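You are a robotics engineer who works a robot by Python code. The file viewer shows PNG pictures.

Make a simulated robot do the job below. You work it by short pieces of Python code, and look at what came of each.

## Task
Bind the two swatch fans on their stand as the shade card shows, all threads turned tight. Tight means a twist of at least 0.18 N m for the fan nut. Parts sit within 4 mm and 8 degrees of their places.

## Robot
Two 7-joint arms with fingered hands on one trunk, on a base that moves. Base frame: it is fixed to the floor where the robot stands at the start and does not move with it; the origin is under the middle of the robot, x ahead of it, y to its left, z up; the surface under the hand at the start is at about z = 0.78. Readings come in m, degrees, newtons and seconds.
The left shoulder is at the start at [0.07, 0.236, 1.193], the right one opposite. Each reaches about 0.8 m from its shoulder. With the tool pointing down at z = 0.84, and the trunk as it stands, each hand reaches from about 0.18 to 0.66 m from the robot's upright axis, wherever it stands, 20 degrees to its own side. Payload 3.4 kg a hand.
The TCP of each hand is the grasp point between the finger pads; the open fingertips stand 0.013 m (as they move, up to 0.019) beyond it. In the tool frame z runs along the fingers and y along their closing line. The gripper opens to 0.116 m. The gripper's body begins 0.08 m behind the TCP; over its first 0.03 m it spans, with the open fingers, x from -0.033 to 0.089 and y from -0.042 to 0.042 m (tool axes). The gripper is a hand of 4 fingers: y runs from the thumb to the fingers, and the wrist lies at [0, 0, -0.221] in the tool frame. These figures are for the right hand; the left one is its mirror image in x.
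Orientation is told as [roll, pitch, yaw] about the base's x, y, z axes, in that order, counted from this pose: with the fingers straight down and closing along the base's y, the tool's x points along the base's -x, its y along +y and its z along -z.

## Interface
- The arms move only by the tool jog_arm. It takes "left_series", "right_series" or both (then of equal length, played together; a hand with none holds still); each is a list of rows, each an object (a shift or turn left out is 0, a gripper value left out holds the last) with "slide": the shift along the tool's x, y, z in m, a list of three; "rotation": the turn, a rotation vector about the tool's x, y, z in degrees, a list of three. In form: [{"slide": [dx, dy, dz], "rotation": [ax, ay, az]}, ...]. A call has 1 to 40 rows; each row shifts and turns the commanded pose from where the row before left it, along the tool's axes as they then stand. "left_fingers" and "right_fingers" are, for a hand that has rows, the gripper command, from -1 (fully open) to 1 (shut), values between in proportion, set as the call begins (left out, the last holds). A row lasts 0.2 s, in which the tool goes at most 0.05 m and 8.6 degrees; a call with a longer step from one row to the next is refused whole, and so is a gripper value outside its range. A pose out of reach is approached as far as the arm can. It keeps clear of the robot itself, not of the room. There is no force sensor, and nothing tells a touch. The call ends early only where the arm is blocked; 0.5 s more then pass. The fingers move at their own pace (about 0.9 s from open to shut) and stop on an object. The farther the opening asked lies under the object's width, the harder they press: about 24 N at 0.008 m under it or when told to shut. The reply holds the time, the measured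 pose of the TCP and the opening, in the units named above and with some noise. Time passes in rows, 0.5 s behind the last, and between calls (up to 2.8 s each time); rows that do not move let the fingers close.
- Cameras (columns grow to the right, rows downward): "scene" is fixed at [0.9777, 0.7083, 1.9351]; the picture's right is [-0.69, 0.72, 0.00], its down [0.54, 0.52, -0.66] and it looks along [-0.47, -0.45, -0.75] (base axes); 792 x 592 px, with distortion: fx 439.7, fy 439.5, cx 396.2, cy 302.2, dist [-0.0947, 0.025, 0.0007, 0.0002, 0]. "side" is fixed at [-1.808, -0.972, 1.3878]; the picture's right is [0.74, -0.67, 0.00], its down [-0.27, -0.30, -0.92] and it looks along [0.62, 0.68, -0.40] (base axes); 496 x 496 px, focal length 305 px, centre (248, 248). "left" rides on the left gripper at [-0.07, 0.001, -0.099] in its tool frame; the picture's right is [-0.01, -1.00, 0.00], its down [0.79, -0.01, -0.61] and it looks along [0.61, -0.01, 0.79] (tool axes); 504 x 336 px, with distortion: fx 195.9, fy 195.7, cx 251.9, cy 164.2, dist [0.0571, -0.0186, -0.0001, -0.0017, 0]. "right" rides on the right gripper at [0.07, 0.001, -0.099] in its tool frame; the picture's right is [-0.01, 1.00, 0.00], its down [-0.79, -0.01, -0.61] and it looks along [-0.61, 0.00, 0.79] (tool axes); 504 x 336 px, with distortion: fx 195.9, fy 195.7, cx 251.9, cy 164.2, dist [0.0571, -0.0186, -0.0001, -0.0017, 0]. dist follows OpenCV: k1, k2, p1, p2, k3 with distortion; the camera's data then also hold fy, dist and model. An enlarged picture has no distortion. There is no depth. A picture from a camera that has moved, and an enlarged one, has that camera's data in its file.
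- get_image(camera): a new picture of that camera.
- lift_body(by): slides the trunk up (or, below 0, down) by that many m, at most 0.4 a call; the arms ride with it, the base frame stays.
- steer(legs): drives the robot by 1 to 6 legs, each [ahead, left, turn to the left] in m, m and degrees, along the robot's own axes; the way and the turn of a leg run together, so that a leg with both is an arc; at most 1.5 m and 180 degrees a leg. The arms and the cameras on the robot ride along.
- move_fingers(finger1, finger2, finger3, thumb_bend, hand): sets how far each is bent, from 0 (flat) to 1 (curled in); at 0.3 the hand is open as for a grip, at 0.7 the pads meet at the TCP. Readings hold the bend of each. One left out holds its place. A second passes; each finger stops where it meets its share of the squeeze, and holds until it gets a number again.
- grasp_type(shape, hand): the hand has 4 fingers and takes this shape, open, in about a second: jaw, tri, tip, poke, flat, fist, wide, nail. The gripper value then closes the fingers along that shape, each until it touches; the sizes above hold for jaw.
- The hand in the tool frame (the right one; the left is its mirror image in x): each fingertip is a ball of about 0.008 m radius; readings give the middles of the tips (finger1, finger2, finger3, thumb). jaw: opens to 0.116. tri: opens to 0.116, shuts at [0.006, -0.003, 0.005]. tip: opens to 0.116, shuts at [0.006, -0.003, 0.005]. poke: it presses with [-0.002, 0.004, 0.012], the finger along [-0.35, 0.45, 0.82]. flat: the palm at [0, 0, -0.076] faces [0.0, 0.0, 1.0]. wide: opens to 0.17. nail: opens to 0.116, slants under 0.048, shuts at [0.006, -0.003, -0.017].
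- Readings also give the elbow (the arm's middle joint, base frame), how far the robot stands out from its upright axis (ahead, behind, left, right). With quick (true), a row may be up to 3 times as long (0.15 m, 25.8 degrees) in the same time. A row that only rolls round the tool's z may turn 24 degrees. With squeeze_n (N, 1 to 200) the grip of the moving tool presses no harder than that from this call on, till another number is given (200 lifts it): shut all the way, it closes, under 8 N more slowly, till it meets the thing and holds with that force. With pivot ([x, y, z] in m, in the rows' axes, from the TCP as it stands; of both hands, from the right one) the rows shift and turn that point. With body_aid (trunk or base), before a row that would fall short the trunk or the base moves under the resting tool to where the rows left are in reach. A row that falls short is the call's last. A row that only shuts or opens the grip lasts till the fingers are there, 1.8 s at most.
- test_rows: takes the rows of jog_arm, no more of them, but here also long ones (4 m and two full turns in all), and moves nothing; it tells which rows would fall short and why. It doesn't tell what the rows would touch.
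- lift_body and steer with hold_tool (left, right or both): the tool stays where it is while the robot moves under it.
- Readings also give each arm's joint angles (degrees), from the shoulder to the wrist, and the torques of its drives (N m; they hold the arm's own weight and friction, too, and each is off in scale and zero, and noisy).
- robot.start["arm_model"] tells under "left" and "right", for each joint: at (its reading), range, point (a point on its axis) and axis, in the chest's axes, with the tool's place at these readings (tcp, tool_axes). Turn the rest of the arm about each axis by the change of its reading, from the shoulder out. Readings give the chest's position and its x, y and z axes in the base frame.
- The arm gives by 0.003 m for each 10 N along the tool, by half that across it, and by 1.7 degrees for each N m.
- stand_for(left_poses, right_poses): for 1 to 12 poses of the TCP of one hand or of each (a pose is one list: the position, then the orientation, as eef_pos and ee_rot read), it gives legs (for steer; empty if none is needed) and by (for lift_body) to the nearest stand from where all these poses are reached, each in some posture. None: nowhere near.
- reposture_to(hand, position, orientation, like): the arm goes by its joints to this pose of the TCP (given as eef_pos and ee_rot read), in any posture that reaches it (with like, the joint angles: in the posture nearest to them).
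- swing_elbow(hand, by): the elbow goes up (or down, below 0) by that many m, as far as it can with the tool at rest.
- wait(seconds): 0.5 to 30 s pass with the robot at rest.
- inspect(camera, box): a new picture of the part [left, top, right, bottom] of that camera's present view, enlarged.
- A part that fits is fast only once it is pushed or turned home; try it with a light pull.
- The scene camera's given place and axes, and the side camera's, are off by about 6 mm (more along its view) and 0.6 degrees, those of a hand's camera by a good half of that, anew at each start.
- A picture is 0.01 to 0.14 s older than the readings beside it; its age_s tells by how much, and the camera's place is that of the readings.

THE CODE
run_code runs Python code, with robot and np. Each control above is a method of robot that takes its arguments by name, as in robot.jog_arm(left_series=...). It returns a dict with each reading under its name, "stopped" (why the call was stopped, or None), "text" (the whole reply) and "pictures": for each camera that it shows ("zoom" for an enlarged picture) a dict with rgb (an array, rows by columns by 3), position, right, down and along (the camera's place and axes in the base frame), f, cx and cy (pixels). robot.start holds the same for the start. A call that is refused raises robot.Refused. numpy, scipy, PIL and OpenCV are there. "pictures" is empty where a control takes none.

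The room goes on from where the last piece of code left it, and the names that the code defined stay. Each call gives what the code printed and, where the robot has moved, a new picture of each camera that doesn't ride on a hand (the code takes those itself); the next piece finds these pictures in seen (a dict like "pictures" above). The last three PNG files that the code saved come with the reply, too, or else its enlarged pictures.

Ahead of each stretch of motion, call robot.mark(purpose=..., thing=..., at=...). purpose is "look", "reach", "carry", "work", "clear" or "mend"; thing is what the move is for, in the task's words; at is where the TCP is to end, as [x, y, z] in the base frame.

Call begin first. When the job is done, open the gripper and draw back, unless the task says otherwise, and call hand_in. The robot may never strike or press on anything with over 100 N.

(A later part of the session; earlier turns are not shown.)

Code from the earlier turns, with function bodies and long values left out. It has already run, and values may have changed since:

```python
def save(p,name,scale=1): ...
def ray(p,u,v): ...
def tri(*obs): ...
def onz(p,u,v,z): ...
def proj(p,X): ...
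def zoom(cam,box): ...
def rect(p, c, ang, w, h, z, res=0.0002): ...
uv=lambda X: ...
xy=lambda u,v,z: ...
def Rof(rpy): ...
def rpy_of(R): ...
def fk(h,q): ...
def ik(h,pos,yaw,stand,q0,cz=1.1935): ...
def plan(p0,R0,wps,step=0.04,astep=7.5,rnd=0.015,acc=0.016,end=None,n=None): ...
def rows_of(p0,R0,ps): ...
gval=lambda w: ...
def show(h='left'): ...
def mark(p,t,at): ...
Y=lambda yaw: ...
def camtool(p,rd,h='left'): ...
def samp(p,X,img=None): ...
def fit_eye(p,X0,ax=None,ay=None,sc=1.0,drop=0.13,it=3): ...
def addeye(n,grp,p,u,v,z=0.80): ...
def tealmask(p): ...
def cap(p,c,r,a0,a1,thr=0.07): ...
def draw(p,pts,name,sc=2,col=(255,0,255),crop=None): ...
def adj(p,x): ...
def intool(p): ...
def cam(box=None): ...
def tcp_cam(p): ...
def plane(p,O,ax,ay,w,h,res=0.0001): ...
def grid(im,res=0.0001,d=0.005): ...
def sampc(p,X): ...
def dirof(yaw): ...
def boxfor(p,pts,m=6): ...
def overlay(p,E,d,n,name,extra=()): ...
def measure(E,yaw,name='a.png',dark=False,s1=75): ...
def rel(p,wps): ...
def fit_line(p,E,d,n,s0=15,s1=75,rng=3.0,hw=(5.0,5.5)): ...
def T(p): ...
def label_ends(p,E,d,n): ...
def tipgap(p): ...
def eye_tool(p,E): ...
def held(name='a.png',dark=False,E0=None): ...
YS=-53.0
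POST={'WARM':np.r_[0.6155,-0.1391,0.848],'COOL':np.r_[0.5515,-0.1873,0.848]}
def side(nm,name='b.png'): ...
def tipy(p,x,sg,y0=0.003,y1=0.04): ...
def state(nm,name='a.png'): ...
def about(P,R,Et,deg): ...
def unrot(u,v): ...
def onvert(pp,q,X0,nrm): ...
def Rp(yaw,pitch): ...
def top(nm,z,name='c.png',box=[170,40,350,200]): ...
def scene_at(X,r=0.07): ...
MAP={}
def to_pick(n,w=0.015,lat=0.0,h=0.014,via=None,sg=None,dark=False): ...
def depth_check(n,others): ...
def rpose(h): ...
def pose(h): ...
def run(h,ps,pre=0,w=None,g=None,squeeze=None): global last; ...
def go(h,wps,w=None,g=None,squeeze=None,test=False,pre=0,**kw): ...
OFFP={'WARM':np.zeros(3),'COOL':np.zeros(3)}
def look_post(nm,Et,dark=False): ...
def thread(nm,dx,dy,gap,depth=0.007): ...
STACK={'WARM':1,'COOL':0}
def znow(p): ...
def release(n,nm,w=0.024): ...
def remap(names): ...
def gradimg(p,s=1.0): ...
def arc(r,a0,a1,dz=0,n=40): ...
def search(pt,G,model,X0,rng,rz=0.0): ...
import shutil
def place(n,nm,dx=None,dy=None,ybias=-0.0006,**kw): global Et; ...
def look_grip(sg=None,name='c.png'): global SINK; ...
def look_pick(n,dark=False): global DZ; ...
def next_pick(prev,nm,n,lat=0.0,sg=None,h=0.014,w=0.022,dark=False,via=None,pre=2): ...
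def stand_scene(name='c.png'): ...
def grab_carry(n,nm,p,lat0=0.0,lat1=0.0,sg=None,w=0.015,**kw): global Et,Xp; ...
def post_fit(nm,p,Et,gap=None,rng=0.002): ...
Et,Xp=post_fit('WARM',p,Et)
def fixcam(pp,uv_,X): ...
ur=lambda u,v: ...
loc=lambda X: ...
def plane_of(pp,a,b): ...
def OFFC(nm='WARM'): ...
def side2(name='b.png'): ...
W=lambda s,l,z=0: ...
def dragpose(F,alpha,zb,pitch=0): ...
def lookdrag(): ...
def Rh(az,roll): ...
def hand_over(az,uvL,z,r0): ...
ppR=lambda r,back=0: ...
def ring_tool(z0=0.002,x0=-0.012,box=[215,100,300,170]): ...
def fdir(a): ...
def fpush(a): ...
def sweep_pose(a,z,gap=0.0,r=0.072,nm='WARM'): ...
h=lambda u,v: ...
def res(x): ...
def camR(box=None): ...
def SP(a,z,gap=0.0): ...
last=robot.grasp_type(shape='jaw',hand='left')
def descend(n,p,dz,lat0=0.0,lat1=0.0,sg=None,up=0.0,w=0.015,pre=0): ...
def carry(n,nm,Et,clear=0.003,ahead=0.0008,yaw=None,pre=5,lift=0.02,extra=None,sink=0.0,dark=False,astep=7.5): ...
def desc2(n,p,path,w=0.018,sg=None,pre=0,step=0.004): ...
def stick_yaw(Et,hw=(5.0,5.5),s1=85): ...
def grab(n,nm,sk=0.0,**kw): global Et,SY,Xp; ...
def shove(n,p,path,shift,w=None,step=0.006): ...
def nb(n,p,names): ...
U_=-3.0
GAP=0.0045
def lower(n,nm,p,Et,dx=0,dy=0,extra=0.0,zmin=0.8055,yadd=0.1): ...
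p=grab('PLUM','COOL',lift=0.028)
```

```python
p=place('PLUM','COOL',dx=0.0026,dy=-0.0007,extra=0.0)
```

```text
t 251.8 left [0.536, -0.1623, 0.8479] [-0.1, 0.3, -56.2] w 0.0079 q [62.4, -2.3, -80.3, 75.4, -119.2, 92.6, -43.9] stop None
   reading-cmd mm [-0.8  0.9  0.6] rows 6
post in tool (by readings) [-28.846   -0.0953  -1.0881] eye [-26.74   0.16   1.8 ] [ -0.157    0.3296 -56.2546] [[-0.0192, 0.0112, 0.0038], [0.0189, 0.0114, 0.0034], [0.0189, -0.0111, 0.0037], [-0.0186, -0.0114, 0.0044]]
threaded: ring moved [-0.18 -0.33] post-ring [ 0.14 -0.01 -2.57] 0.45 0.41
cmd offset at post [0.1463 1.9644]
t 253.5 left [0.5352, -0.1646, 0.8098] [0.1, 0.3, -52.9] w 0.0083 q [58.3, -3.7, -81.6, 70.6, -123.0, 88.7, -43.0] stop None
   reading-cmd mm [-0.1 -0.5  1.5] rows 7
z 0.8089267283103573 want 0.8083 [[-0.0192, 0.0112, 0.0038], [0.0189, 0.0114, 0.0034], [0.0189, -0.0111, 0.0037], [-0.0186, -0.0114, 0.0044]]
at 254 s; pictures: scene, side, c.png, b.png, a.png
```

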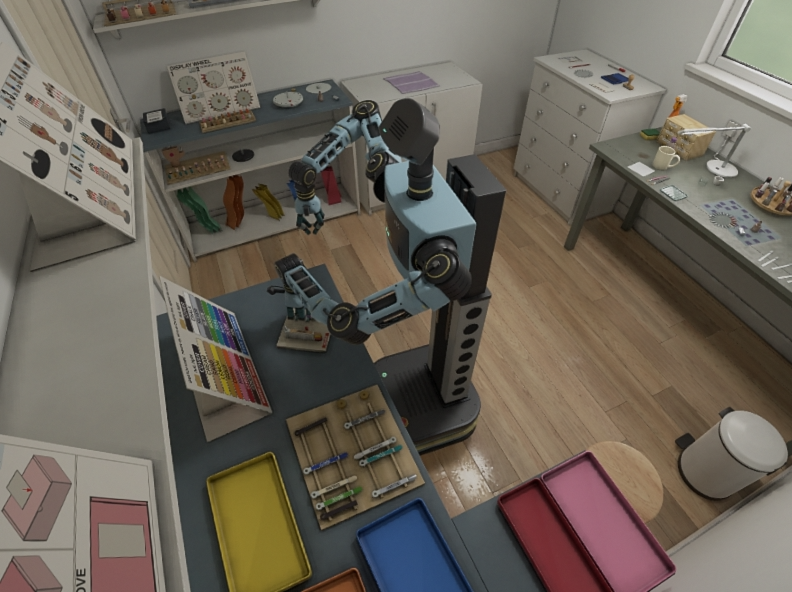

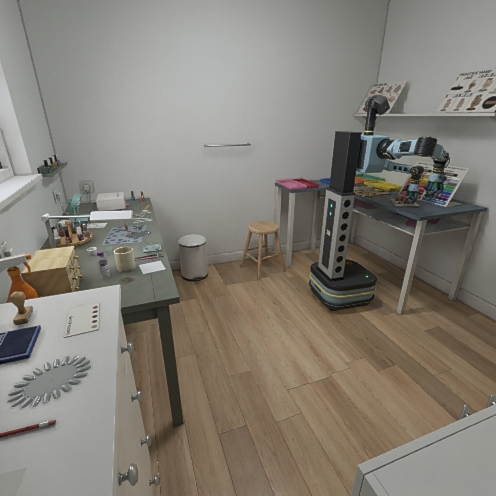

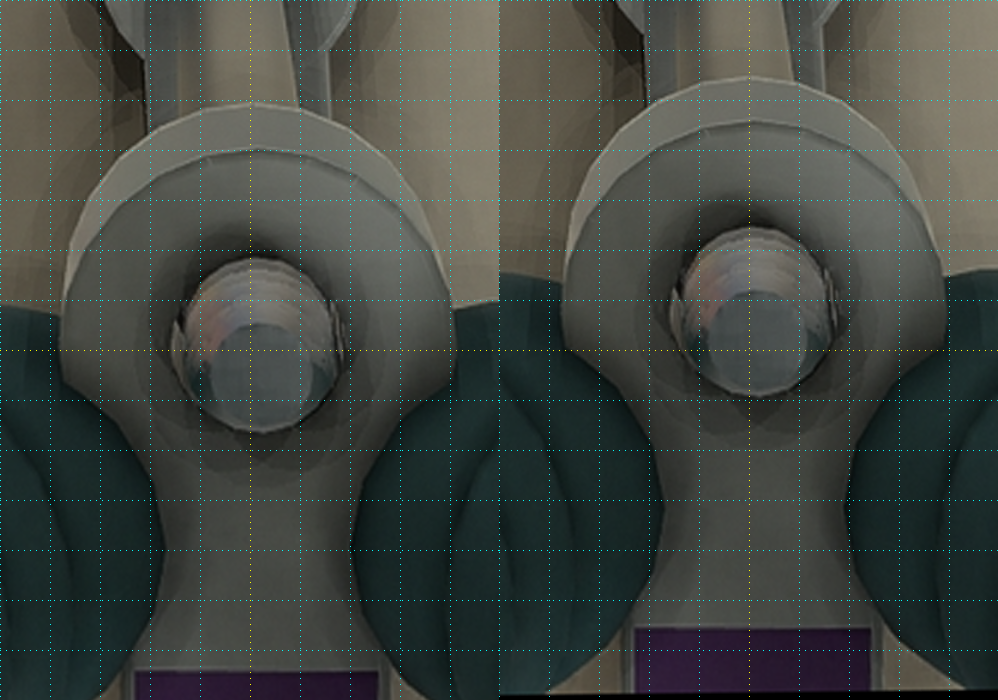

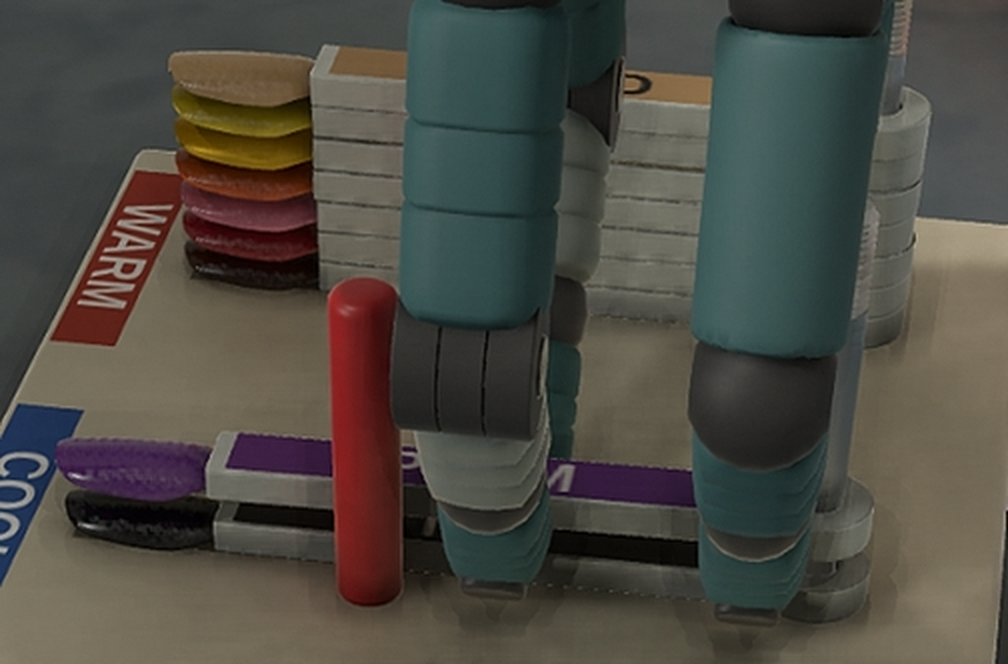

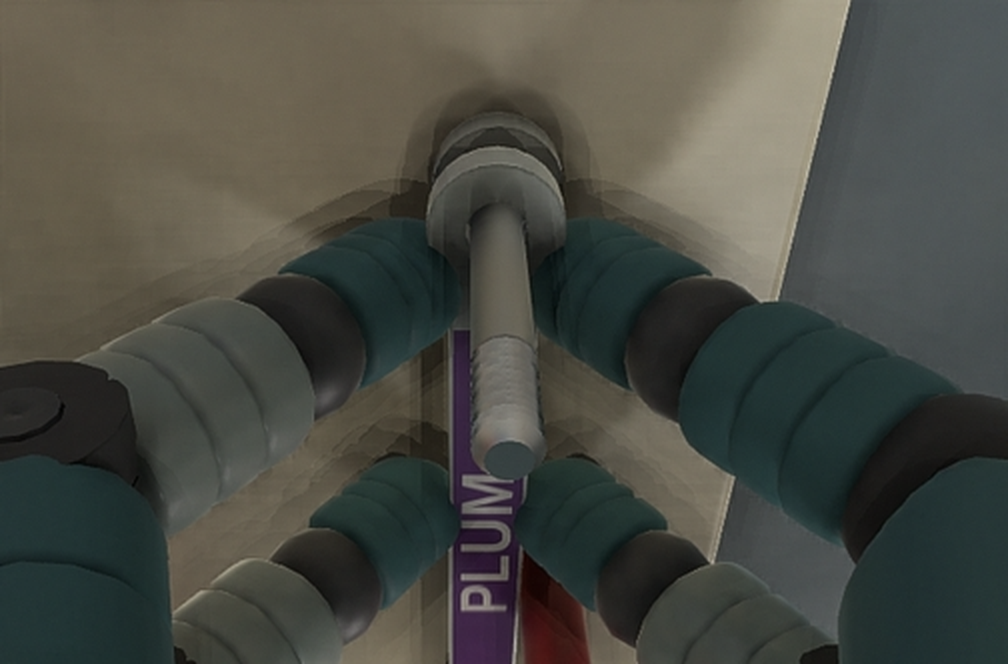

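```python
p=next_pick('PLUM','COOL','CREAM',lat=-0.001,w=0.021,pre=2,h=0.014)
nb('CREAM',p,['MOSS'])
```

```text
t 259.0 left [0.8557, 0.3142, 0.8202] [0.2, 0.2, -22.4] w 0.022 q [49.9, 65.3, -61.1, 72.4, -102.9, 77.6, -80.2] stop None
   reading-cmd mm [ 0.1 -1.7  2.2] rows 18
eye in tool [-21.7715   2.1359  21.2386] ri,ro 3.62 7.76 0.06 DZ mm 0.5 by reading -0.1 yaw -22.14 off -0.14 0.6
MOSS along 2.3 lateral 31.7 3.53 7.84 0.05
at 259 s; pictures: scene, side, b.png, c.png, a.png
```

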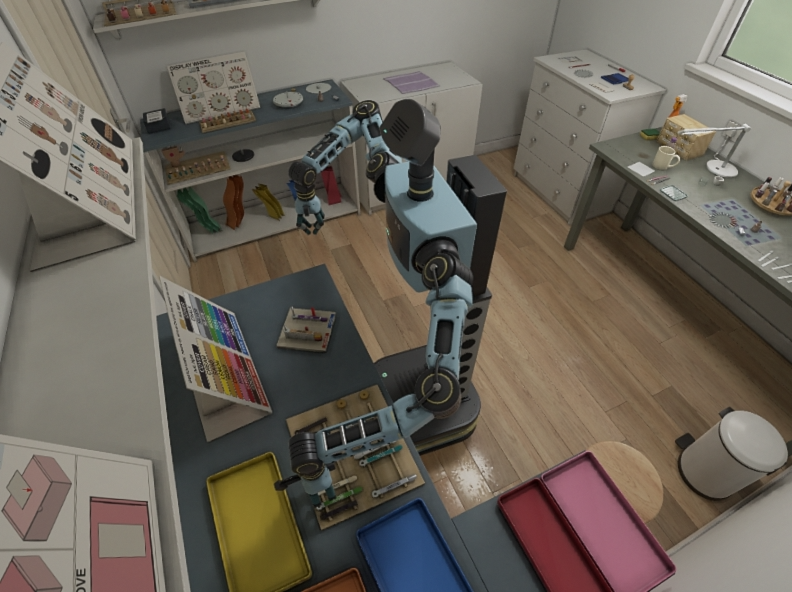

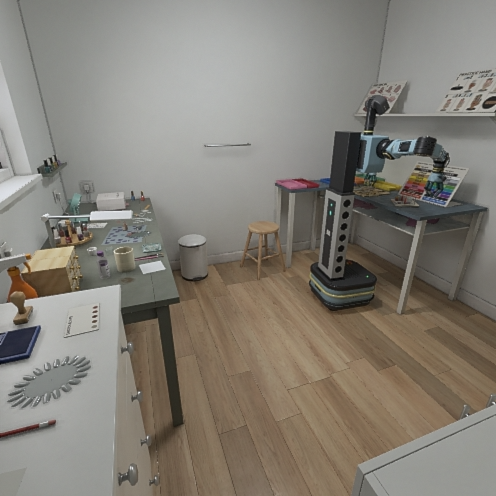

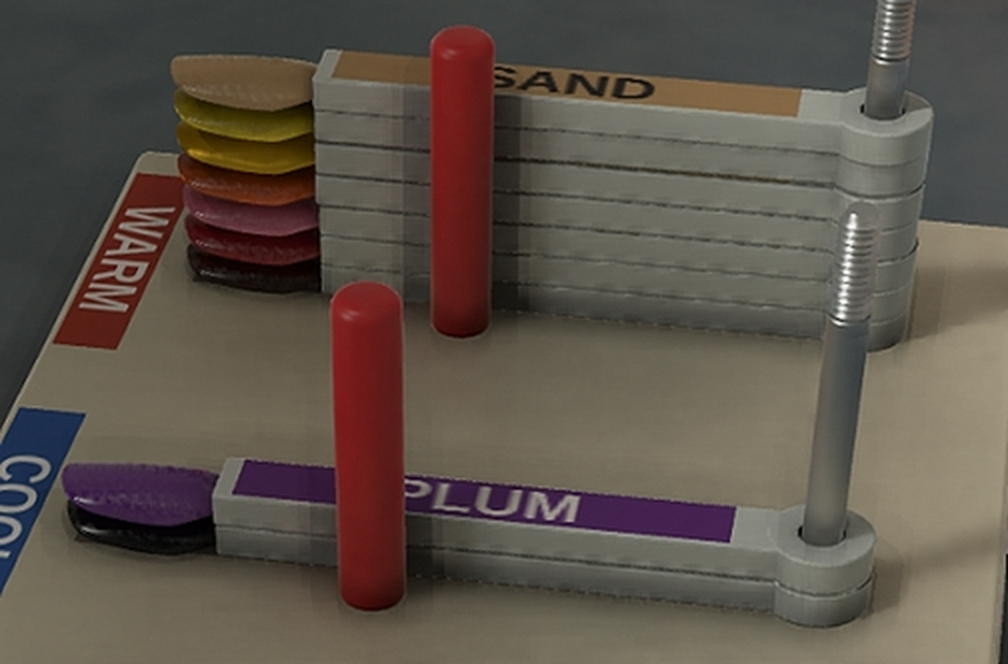

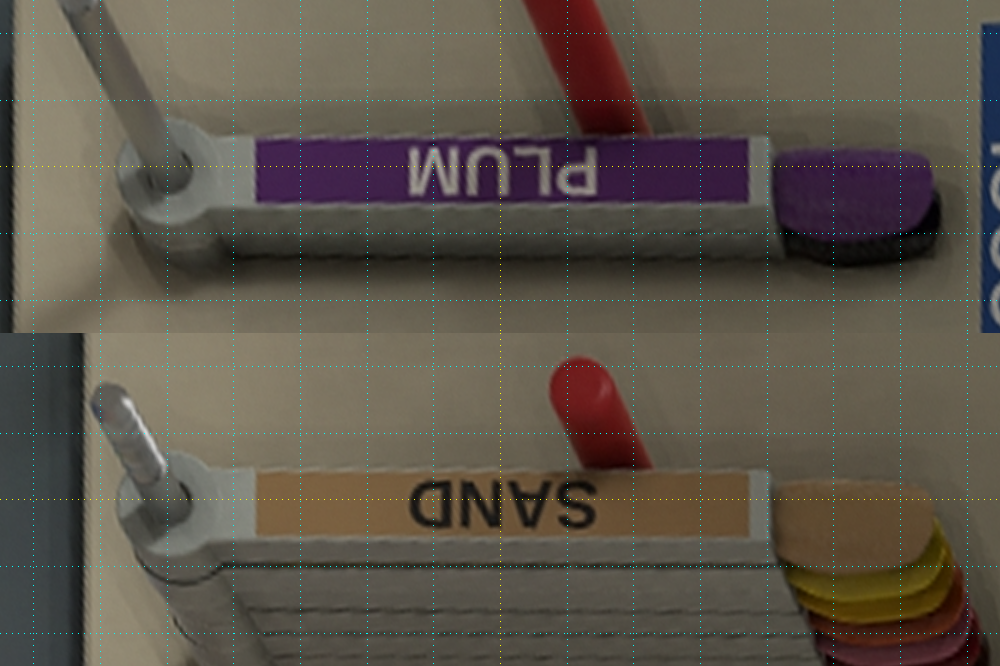

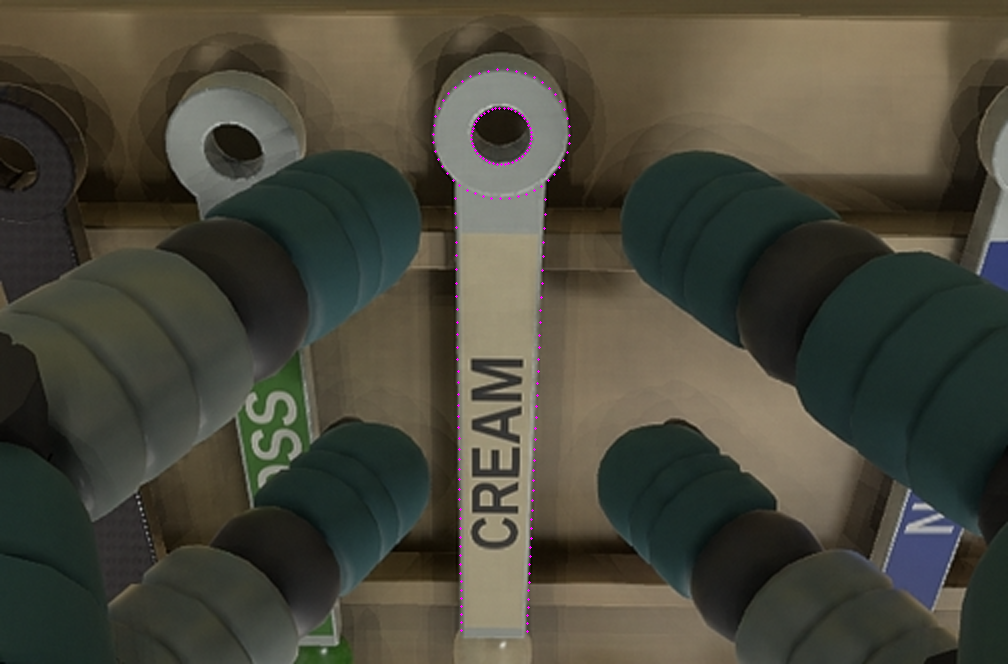

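```python
def grab(n,nm,sk=0.0,**kw):
    global Et,Xp,SY
    Et=np.array([-0.0260,0,0.0018])
    p=carry(n,nm,Et,sink=sk,yaw=YS-3,**kw)
    Et,Xp=post_fit(nm,p,Et);SY=stick_yaw(Et);return p
def pick(n,nm,p,path,w=0.0165,pre=1,**kw):
    p,E=desc2(n,p,path,w=w,pre=pre,step=0.0035);shutil.copy('c.png','d.png')
    assert -0.0032<SINK<-0.0014 and abs(E[1])<0.0025 and -0.0245<E[0]<-0.019,'check the grip'
    return grab(n,nm,**kw)
OFFP['WARM'][:2]=[0.0006,0.0022]
p=pick('CREAM','WARM',p,[(0,-0.5,10),(0,-0.7,6),(0,-3.2,3.5),(0,-5,1),(0,-4.3,U_)],lift=0.028)
```

```text
t 261.2 left [0.8549, 0.3116, 0.8018] [0.0, -0.2, -22.3] w 0.0154 q [48.2, 64.1, -61.6, 71.0, -103.1, 74.8, -80.4] stop None
   reading-cmd mm [ 0.5 -2.6  3.4] rows 8
grip: eye in tool [-21.646    0.0079   5.    ] 3.72 7.93 0.06 too high by mm -2.3 -2.9 [[-0.0186, 0.0152, 0.0047], [0.0184, 0.0154, 0.0047], [0.0194, -0.0161, 0.004], [-0.0197, -0.0174, 0.0058]]
sink 1.1 [7.73, 5.81, 3.92, -0.01, -0.07, 0.03, 0.0]
t 266.7 left [0.5996, -0.1168, 0.86] [0.3, 0.0, -56.0] w 0.0083 q [62.8, 9.2, -76.5, 81.8, -118.1, 94.2, -50.0] stop None
   reading-cmd mm [-2.2 -0.5  2.2] rows 22
post in tool (by readings) [-25.7598  -0.3416  11.0033] eye [-26.    0.    1.8] [  0.2457   0.0394 -55.8116] [[-0.019, 0.0124, 0.0041], [0.0188, 0.0113, 0.0043], [0.0194, -0.0107, 0.0041], [-0.0185, -0.0106, 0.0032]]
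ring [-26.37   0.57   1.8 ] post [-24.81     0.31    11.2487] delta [ 1.56 -0.26] gap 4.4 0.54 0.46
stick yaw in hand 0.61 off 0.2 0.56
at 267 s; pictures: scene, side, b.png, a.png, c.png
```

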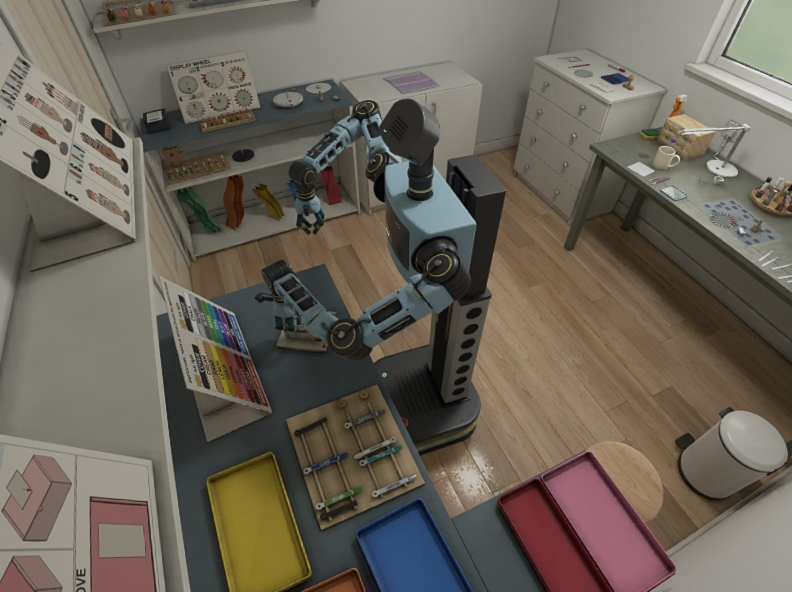

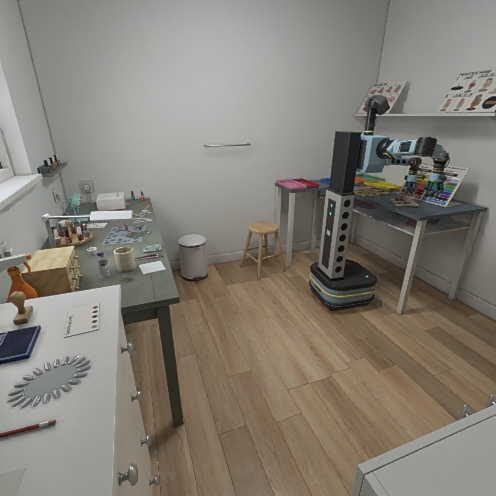

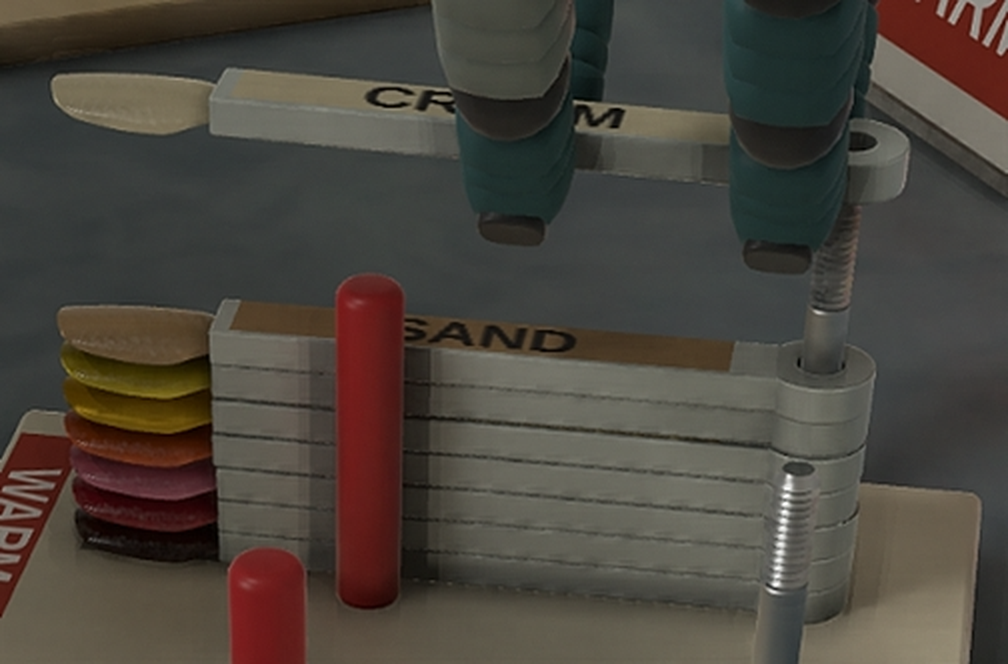

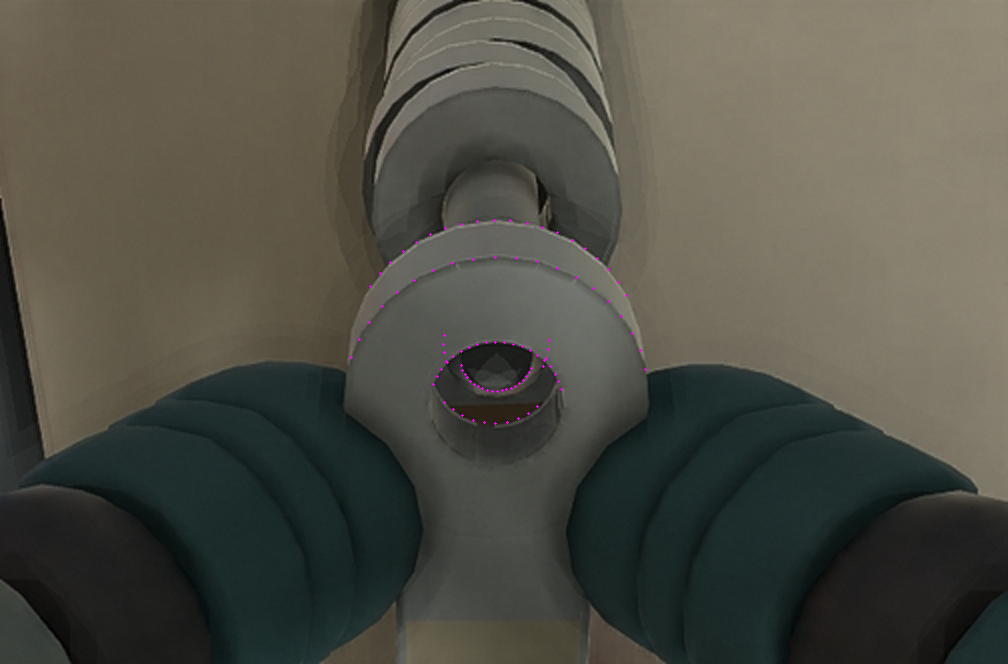

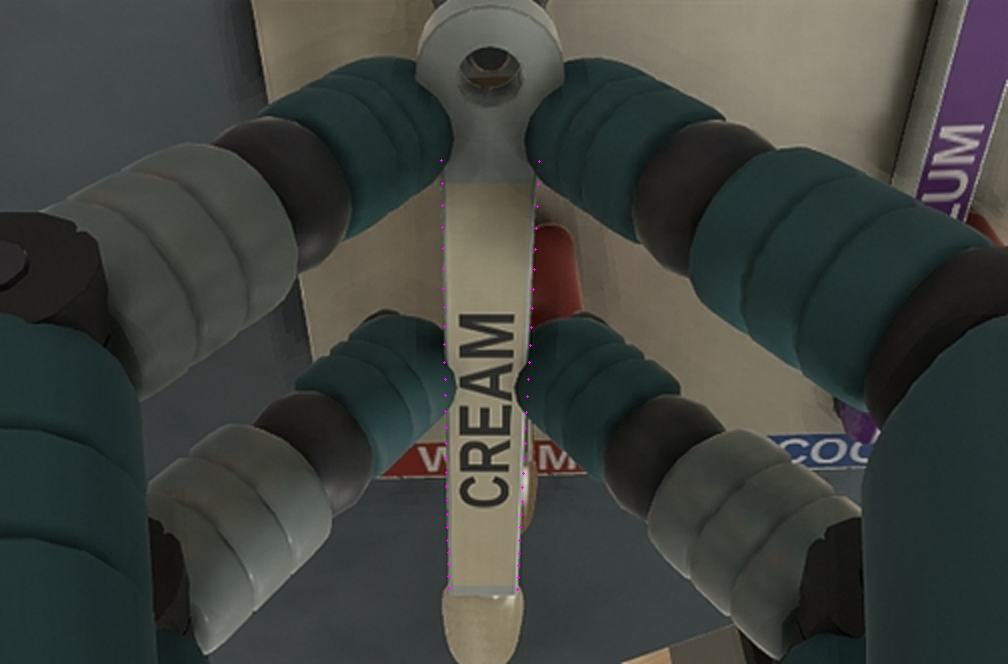

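```python
p=place('CREAM','WARM',dx=0.0016,dy=-0.0005,extra=0.0,yadd=-0.1)
```

```text
t 268.1 left [0.599, -0.1176, 0.8486] [0.3, 0.0, -55.9] w 0.0082 q [62.0, 9.3, -77.3, 81.4, -118.8, 92.9, -50.0] stop None
   reading-cmd mm [-1.5 -2.3  2.2] rows 6
post in tool (by readings) [-26.6483  -0.4467  -0.3182] eye [-26.37   0.57   1.8 ] [  0.2625   0.0123 -55.9302] [[-0.019, 0.0124, 0.0041], [0.0188, 0.0113, 0.0043], [0.0194, -0.0107, 0.0041], [-0.0185, -0.0106, 0.0032]]
threaded: ring moved [-0.07  0.01] post-ring [ 0.29  0.18 -1.92] 0.56 0.43
cmd offset at post [0.4014 2.6765]
t 269.3 left [0.5974, -0.1163, 0.8395] [0.0, 0.5, -53.8] w 0.0066 q [61.0, 8.9, -77.6, 80.1, -119.2, 92.0, -48.6] stop None
   reading-cmd mm [-2.2 -0.5  2.7] rows 3
z 0.8403604683926239 want 0.8383 [[-0.0184, 0.0086, 0.0032], [0.0189, 0.0079, 0.0037], [0.019, -0.0072, 0.0028], [-0.0181, -0.0082, 0.0043]]
at 271 s; pictures: scene, side, c.png, b.png, a.png
```

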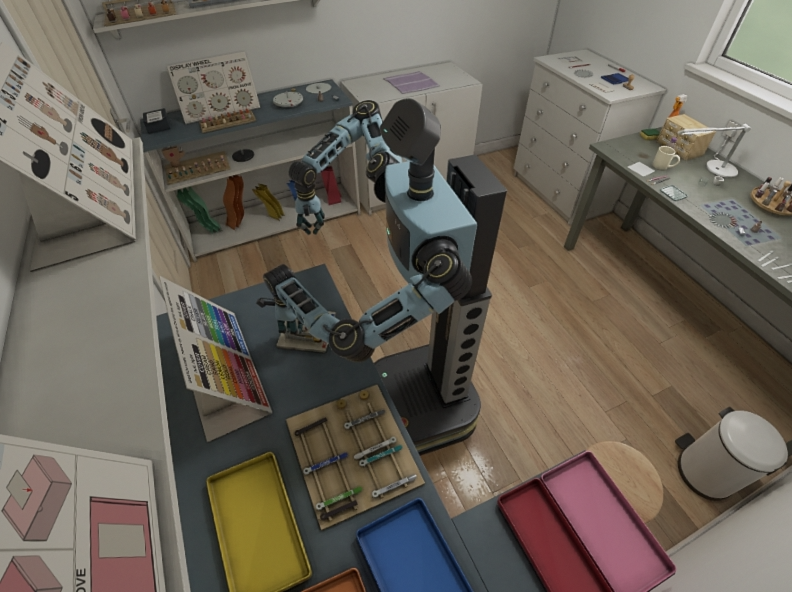

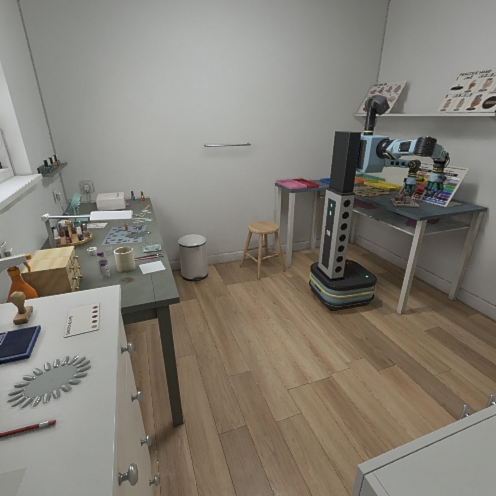

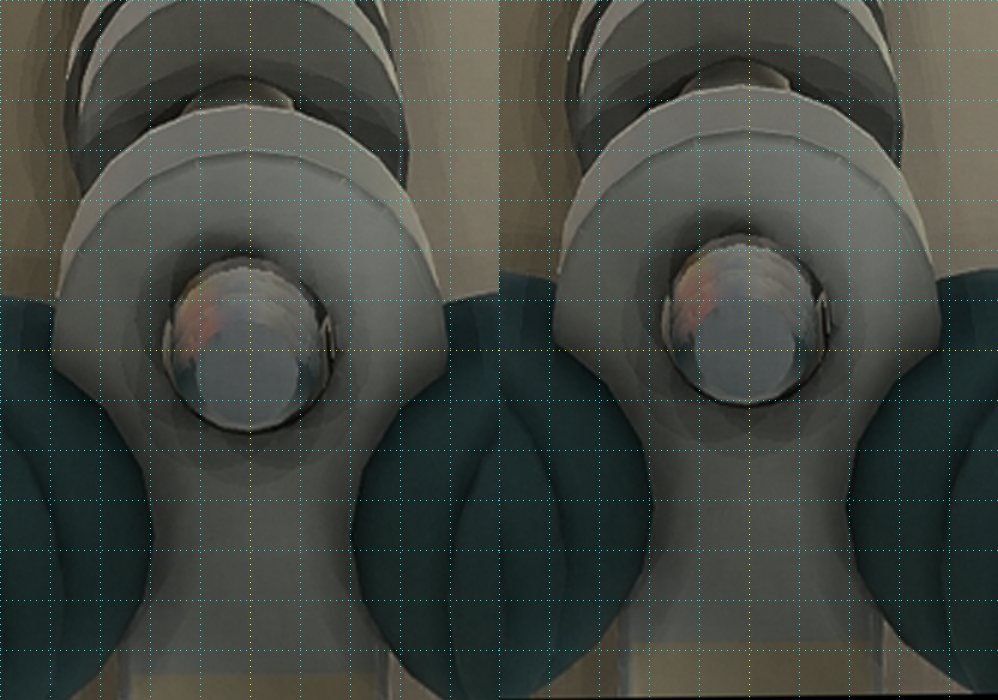

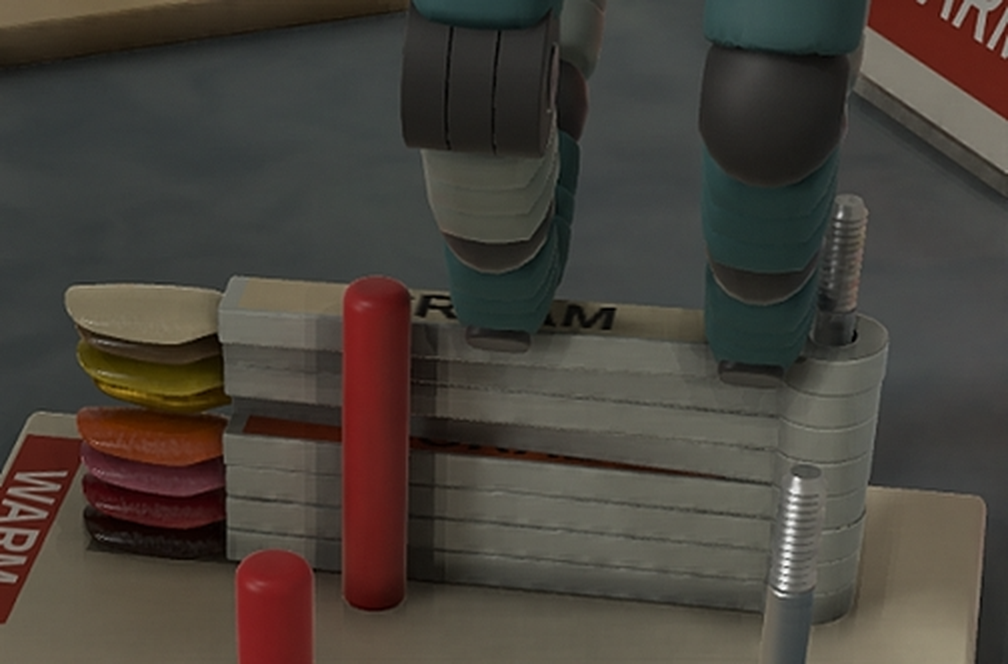

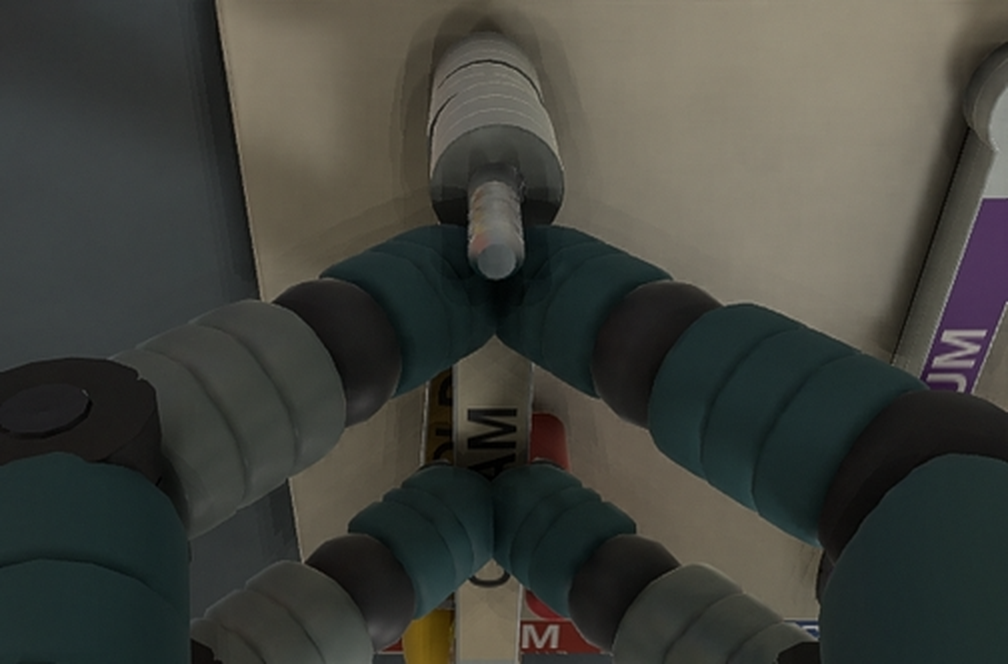

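```python
p=next_pick('CREAM','WARM','NAVY',lat=0.0,w=0.024,pre=0,h=0.014)
```

```text
t 275.2 left [0.8326, 0.2552, 0.8207] [0.3, 0.1, -21.8] w 0.0237 q [50.4, 62.5, -62.3, 80.6, -106.0, 79.2, -68.8] stop None
   reading-cmd mm [ 1.6 -1.6  2.7] rows 13
eye in tool [-20.7986   0.2965  21.2023] ri,ro 3.64 7.76 0.04 DZ mm 0.2 by reading 0.4 yaw -21.59 off -0.23 0.72
at 275 s; pictures: scene, side, b.png, c.png, a.png
```

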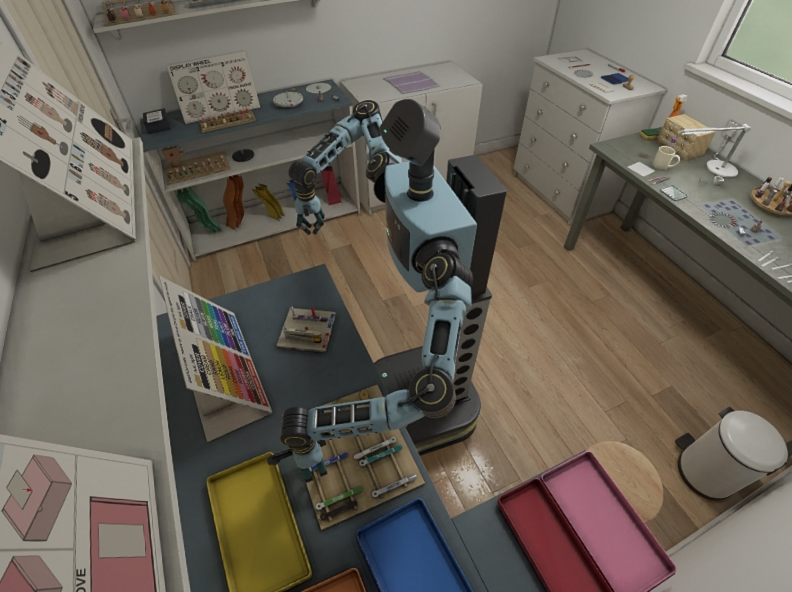

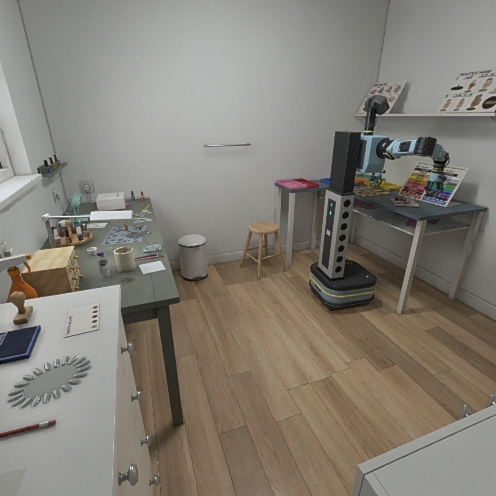

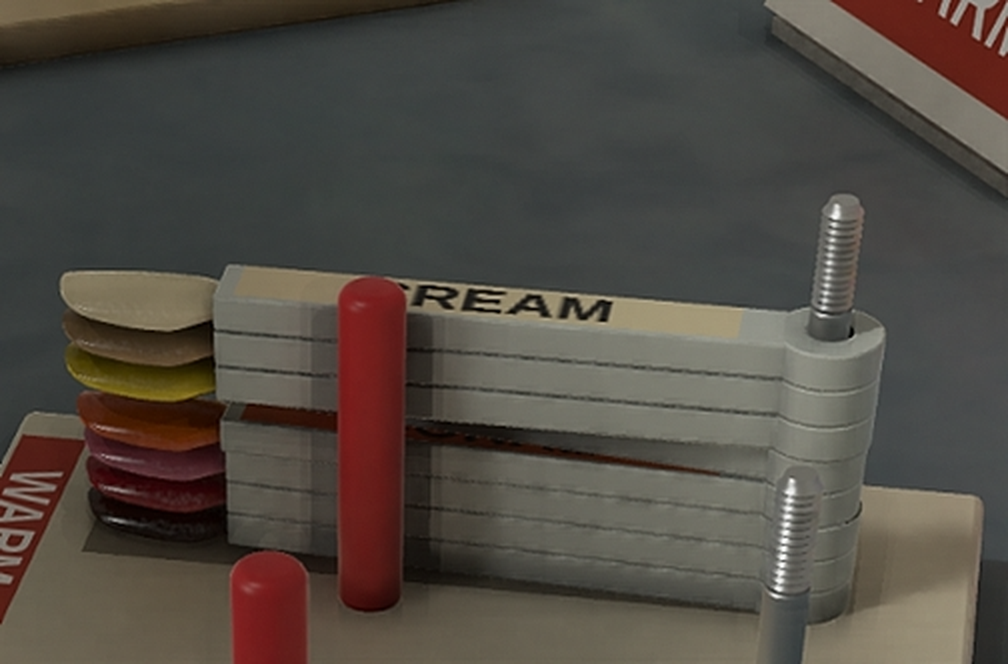

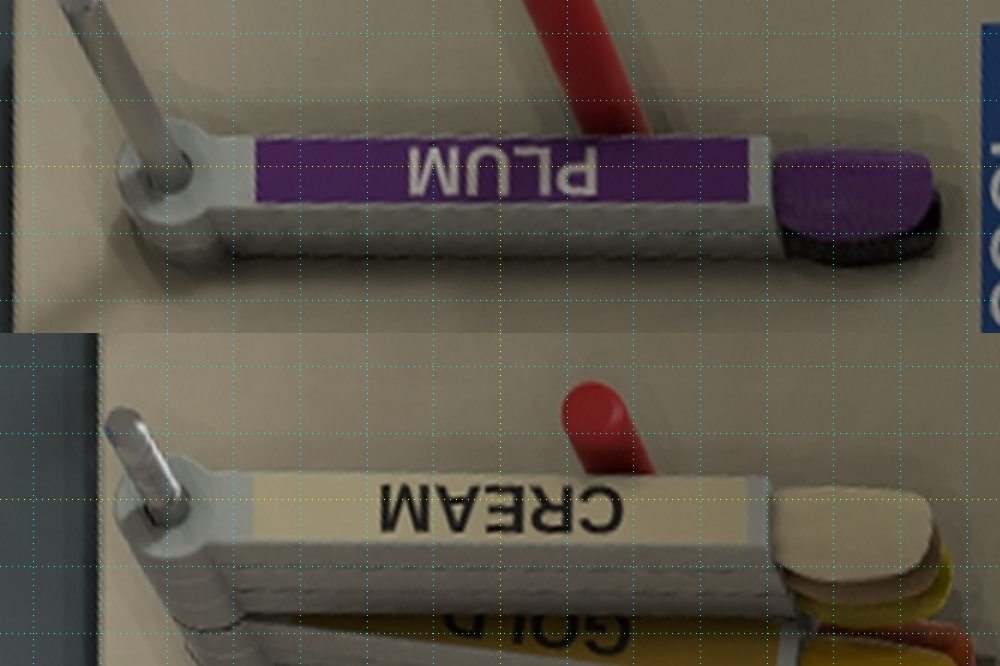

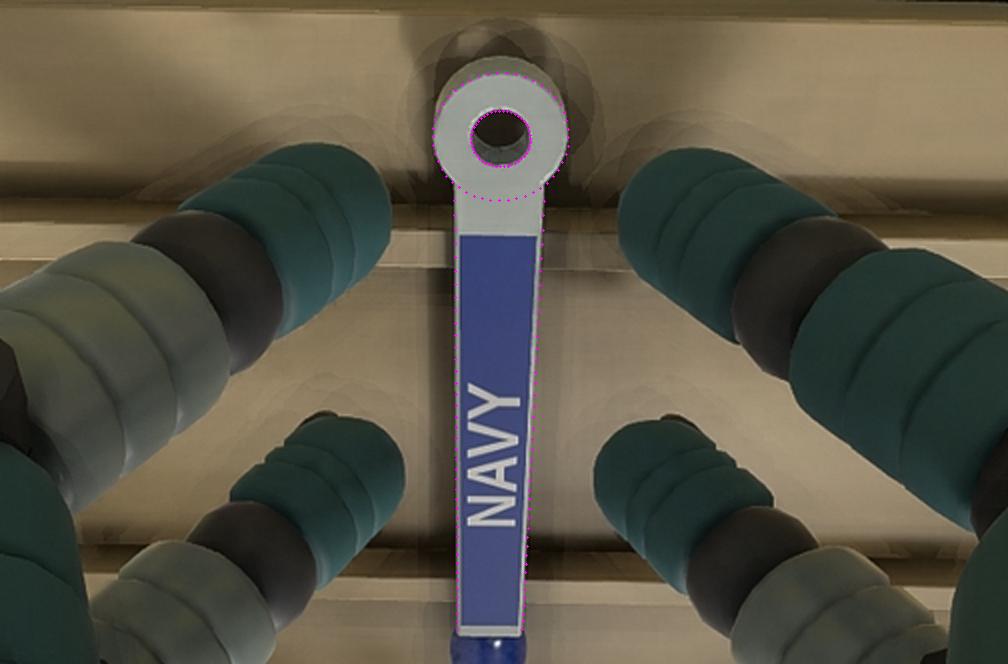

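```python
def grab(n,nm,sk=0.0,off=6,hw=(5.0,5.5),**kw):
    global Et,Xp,SY
    Et=np.array([-0.0260,0,0.0018])
    p=carry(n,nm,Et,sink=sk,yaw=YS-off,**kw)
    Et,Xp=post_fit(nm,p,Et);SY=stick_yaw(Et,hw);return p
def lower(n,nm,p,Et,dx=0,dy=0,extra=0.0,zmin=0.8055,yadd=-0.2):
    P,R=pose('left');P=P+R@np.array([dx,dy,0])
    e=P+R@Et-POST[nm];print('cmd offset at post',e[:2]*1000);OFFP[nm][:2]=e[:2]
    z0=znow(p);zt=max(0.792+0.005*STACK[nm]+0.005+Et[2]+GAP+extra,zmin);dz=zt-z0
    yw=YS+yadd-SY-rpy_of(tcp_cam(p)[1])[2]
    z1=max(min(0.8375,zt+0.012),zt+0.004)
    Pe,Re=about(P+[0,0,dz],R,Et,yw);Pb=P+[0,0,min(z1-z0,-0.001)];Pm,Rm=about(P+[0,0,min(dz+0.002,-0.001)],R,Et,yw-1.0)
    mark('carry',n+' swatch stick',Pe)
    go('left',[(Pb,None),(Pm,Rm),(Pe,Re)],step=0.010,astep=3,acc=0.005,end=0.003,rnd=0)
    side(nm);p=cam([170,70,350,210]);save(p,'a.png',2);print('z',znow(p),'want',zt,last['left_fingertips']);return p
OFFP['COOL'][:2]=[0.0004,0.0024]
p=pick('NAVY','COOL',p,[(0,0,8),(0,0,U_)],w=0.018,pre=0)
```

```text
t 276.6 left [0.8299, 0.2559, 0.8018] [0.1, -0.3, -21.2] w 0.017 q [48.5, 61.8, -62.9, 79.3, -106.5, 76.1, -68.7] stop None
   reading-cmd mm [ 0.1 -1.8  3.4] rows 6
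grip: eye in tool [-22.283    0.0265   5.    ] 3.72 7.91 0.05 too high by mm -2.1 -2.6 [[-0.0195, 0.0168, 0.0051], [0.019, 0.0172, 0.0037], [0.0188, -0.0173, 0.0052], [-0.0183, -0.017, 0.0049]]
sink 1.3 [7.24, 4.52, 3.54, 0.27, 0.02, 0.11, -0.04]
t 282.7 left [0.5357, -0.1638, 0.8584] [-0.1, 0.2, -59.3] w 0.007 q [62.8, -2.6, -79.1, 75.7, -119.3, 94.0, -47.0] stop None
   reading-cmd mm [-3.1 -0.3  0.6] rows 23
post in tool (by readings) [-27.9077   0.9876  10.8626] eye [-26.    0.    1.8] [ -0.0921   0.1218 -59.2448] [[-0.0194, 0.0116, 0.0048], [0.0183, 0.0121, 0.005], [0.0191, -0.0102, 0.0037], [-0.0185, -0.0095, 0.0047]]
ring [-26.22   0.27   1.8 ] post [-25.9      1.63    10.3992] delta [0.32 1.36] gap 3.6 0.49 0.48
stick yaw in hand -1.06 off 0.06 0.67
at 283 s; pictures: scene, side, b.png, a.png, c.png
```

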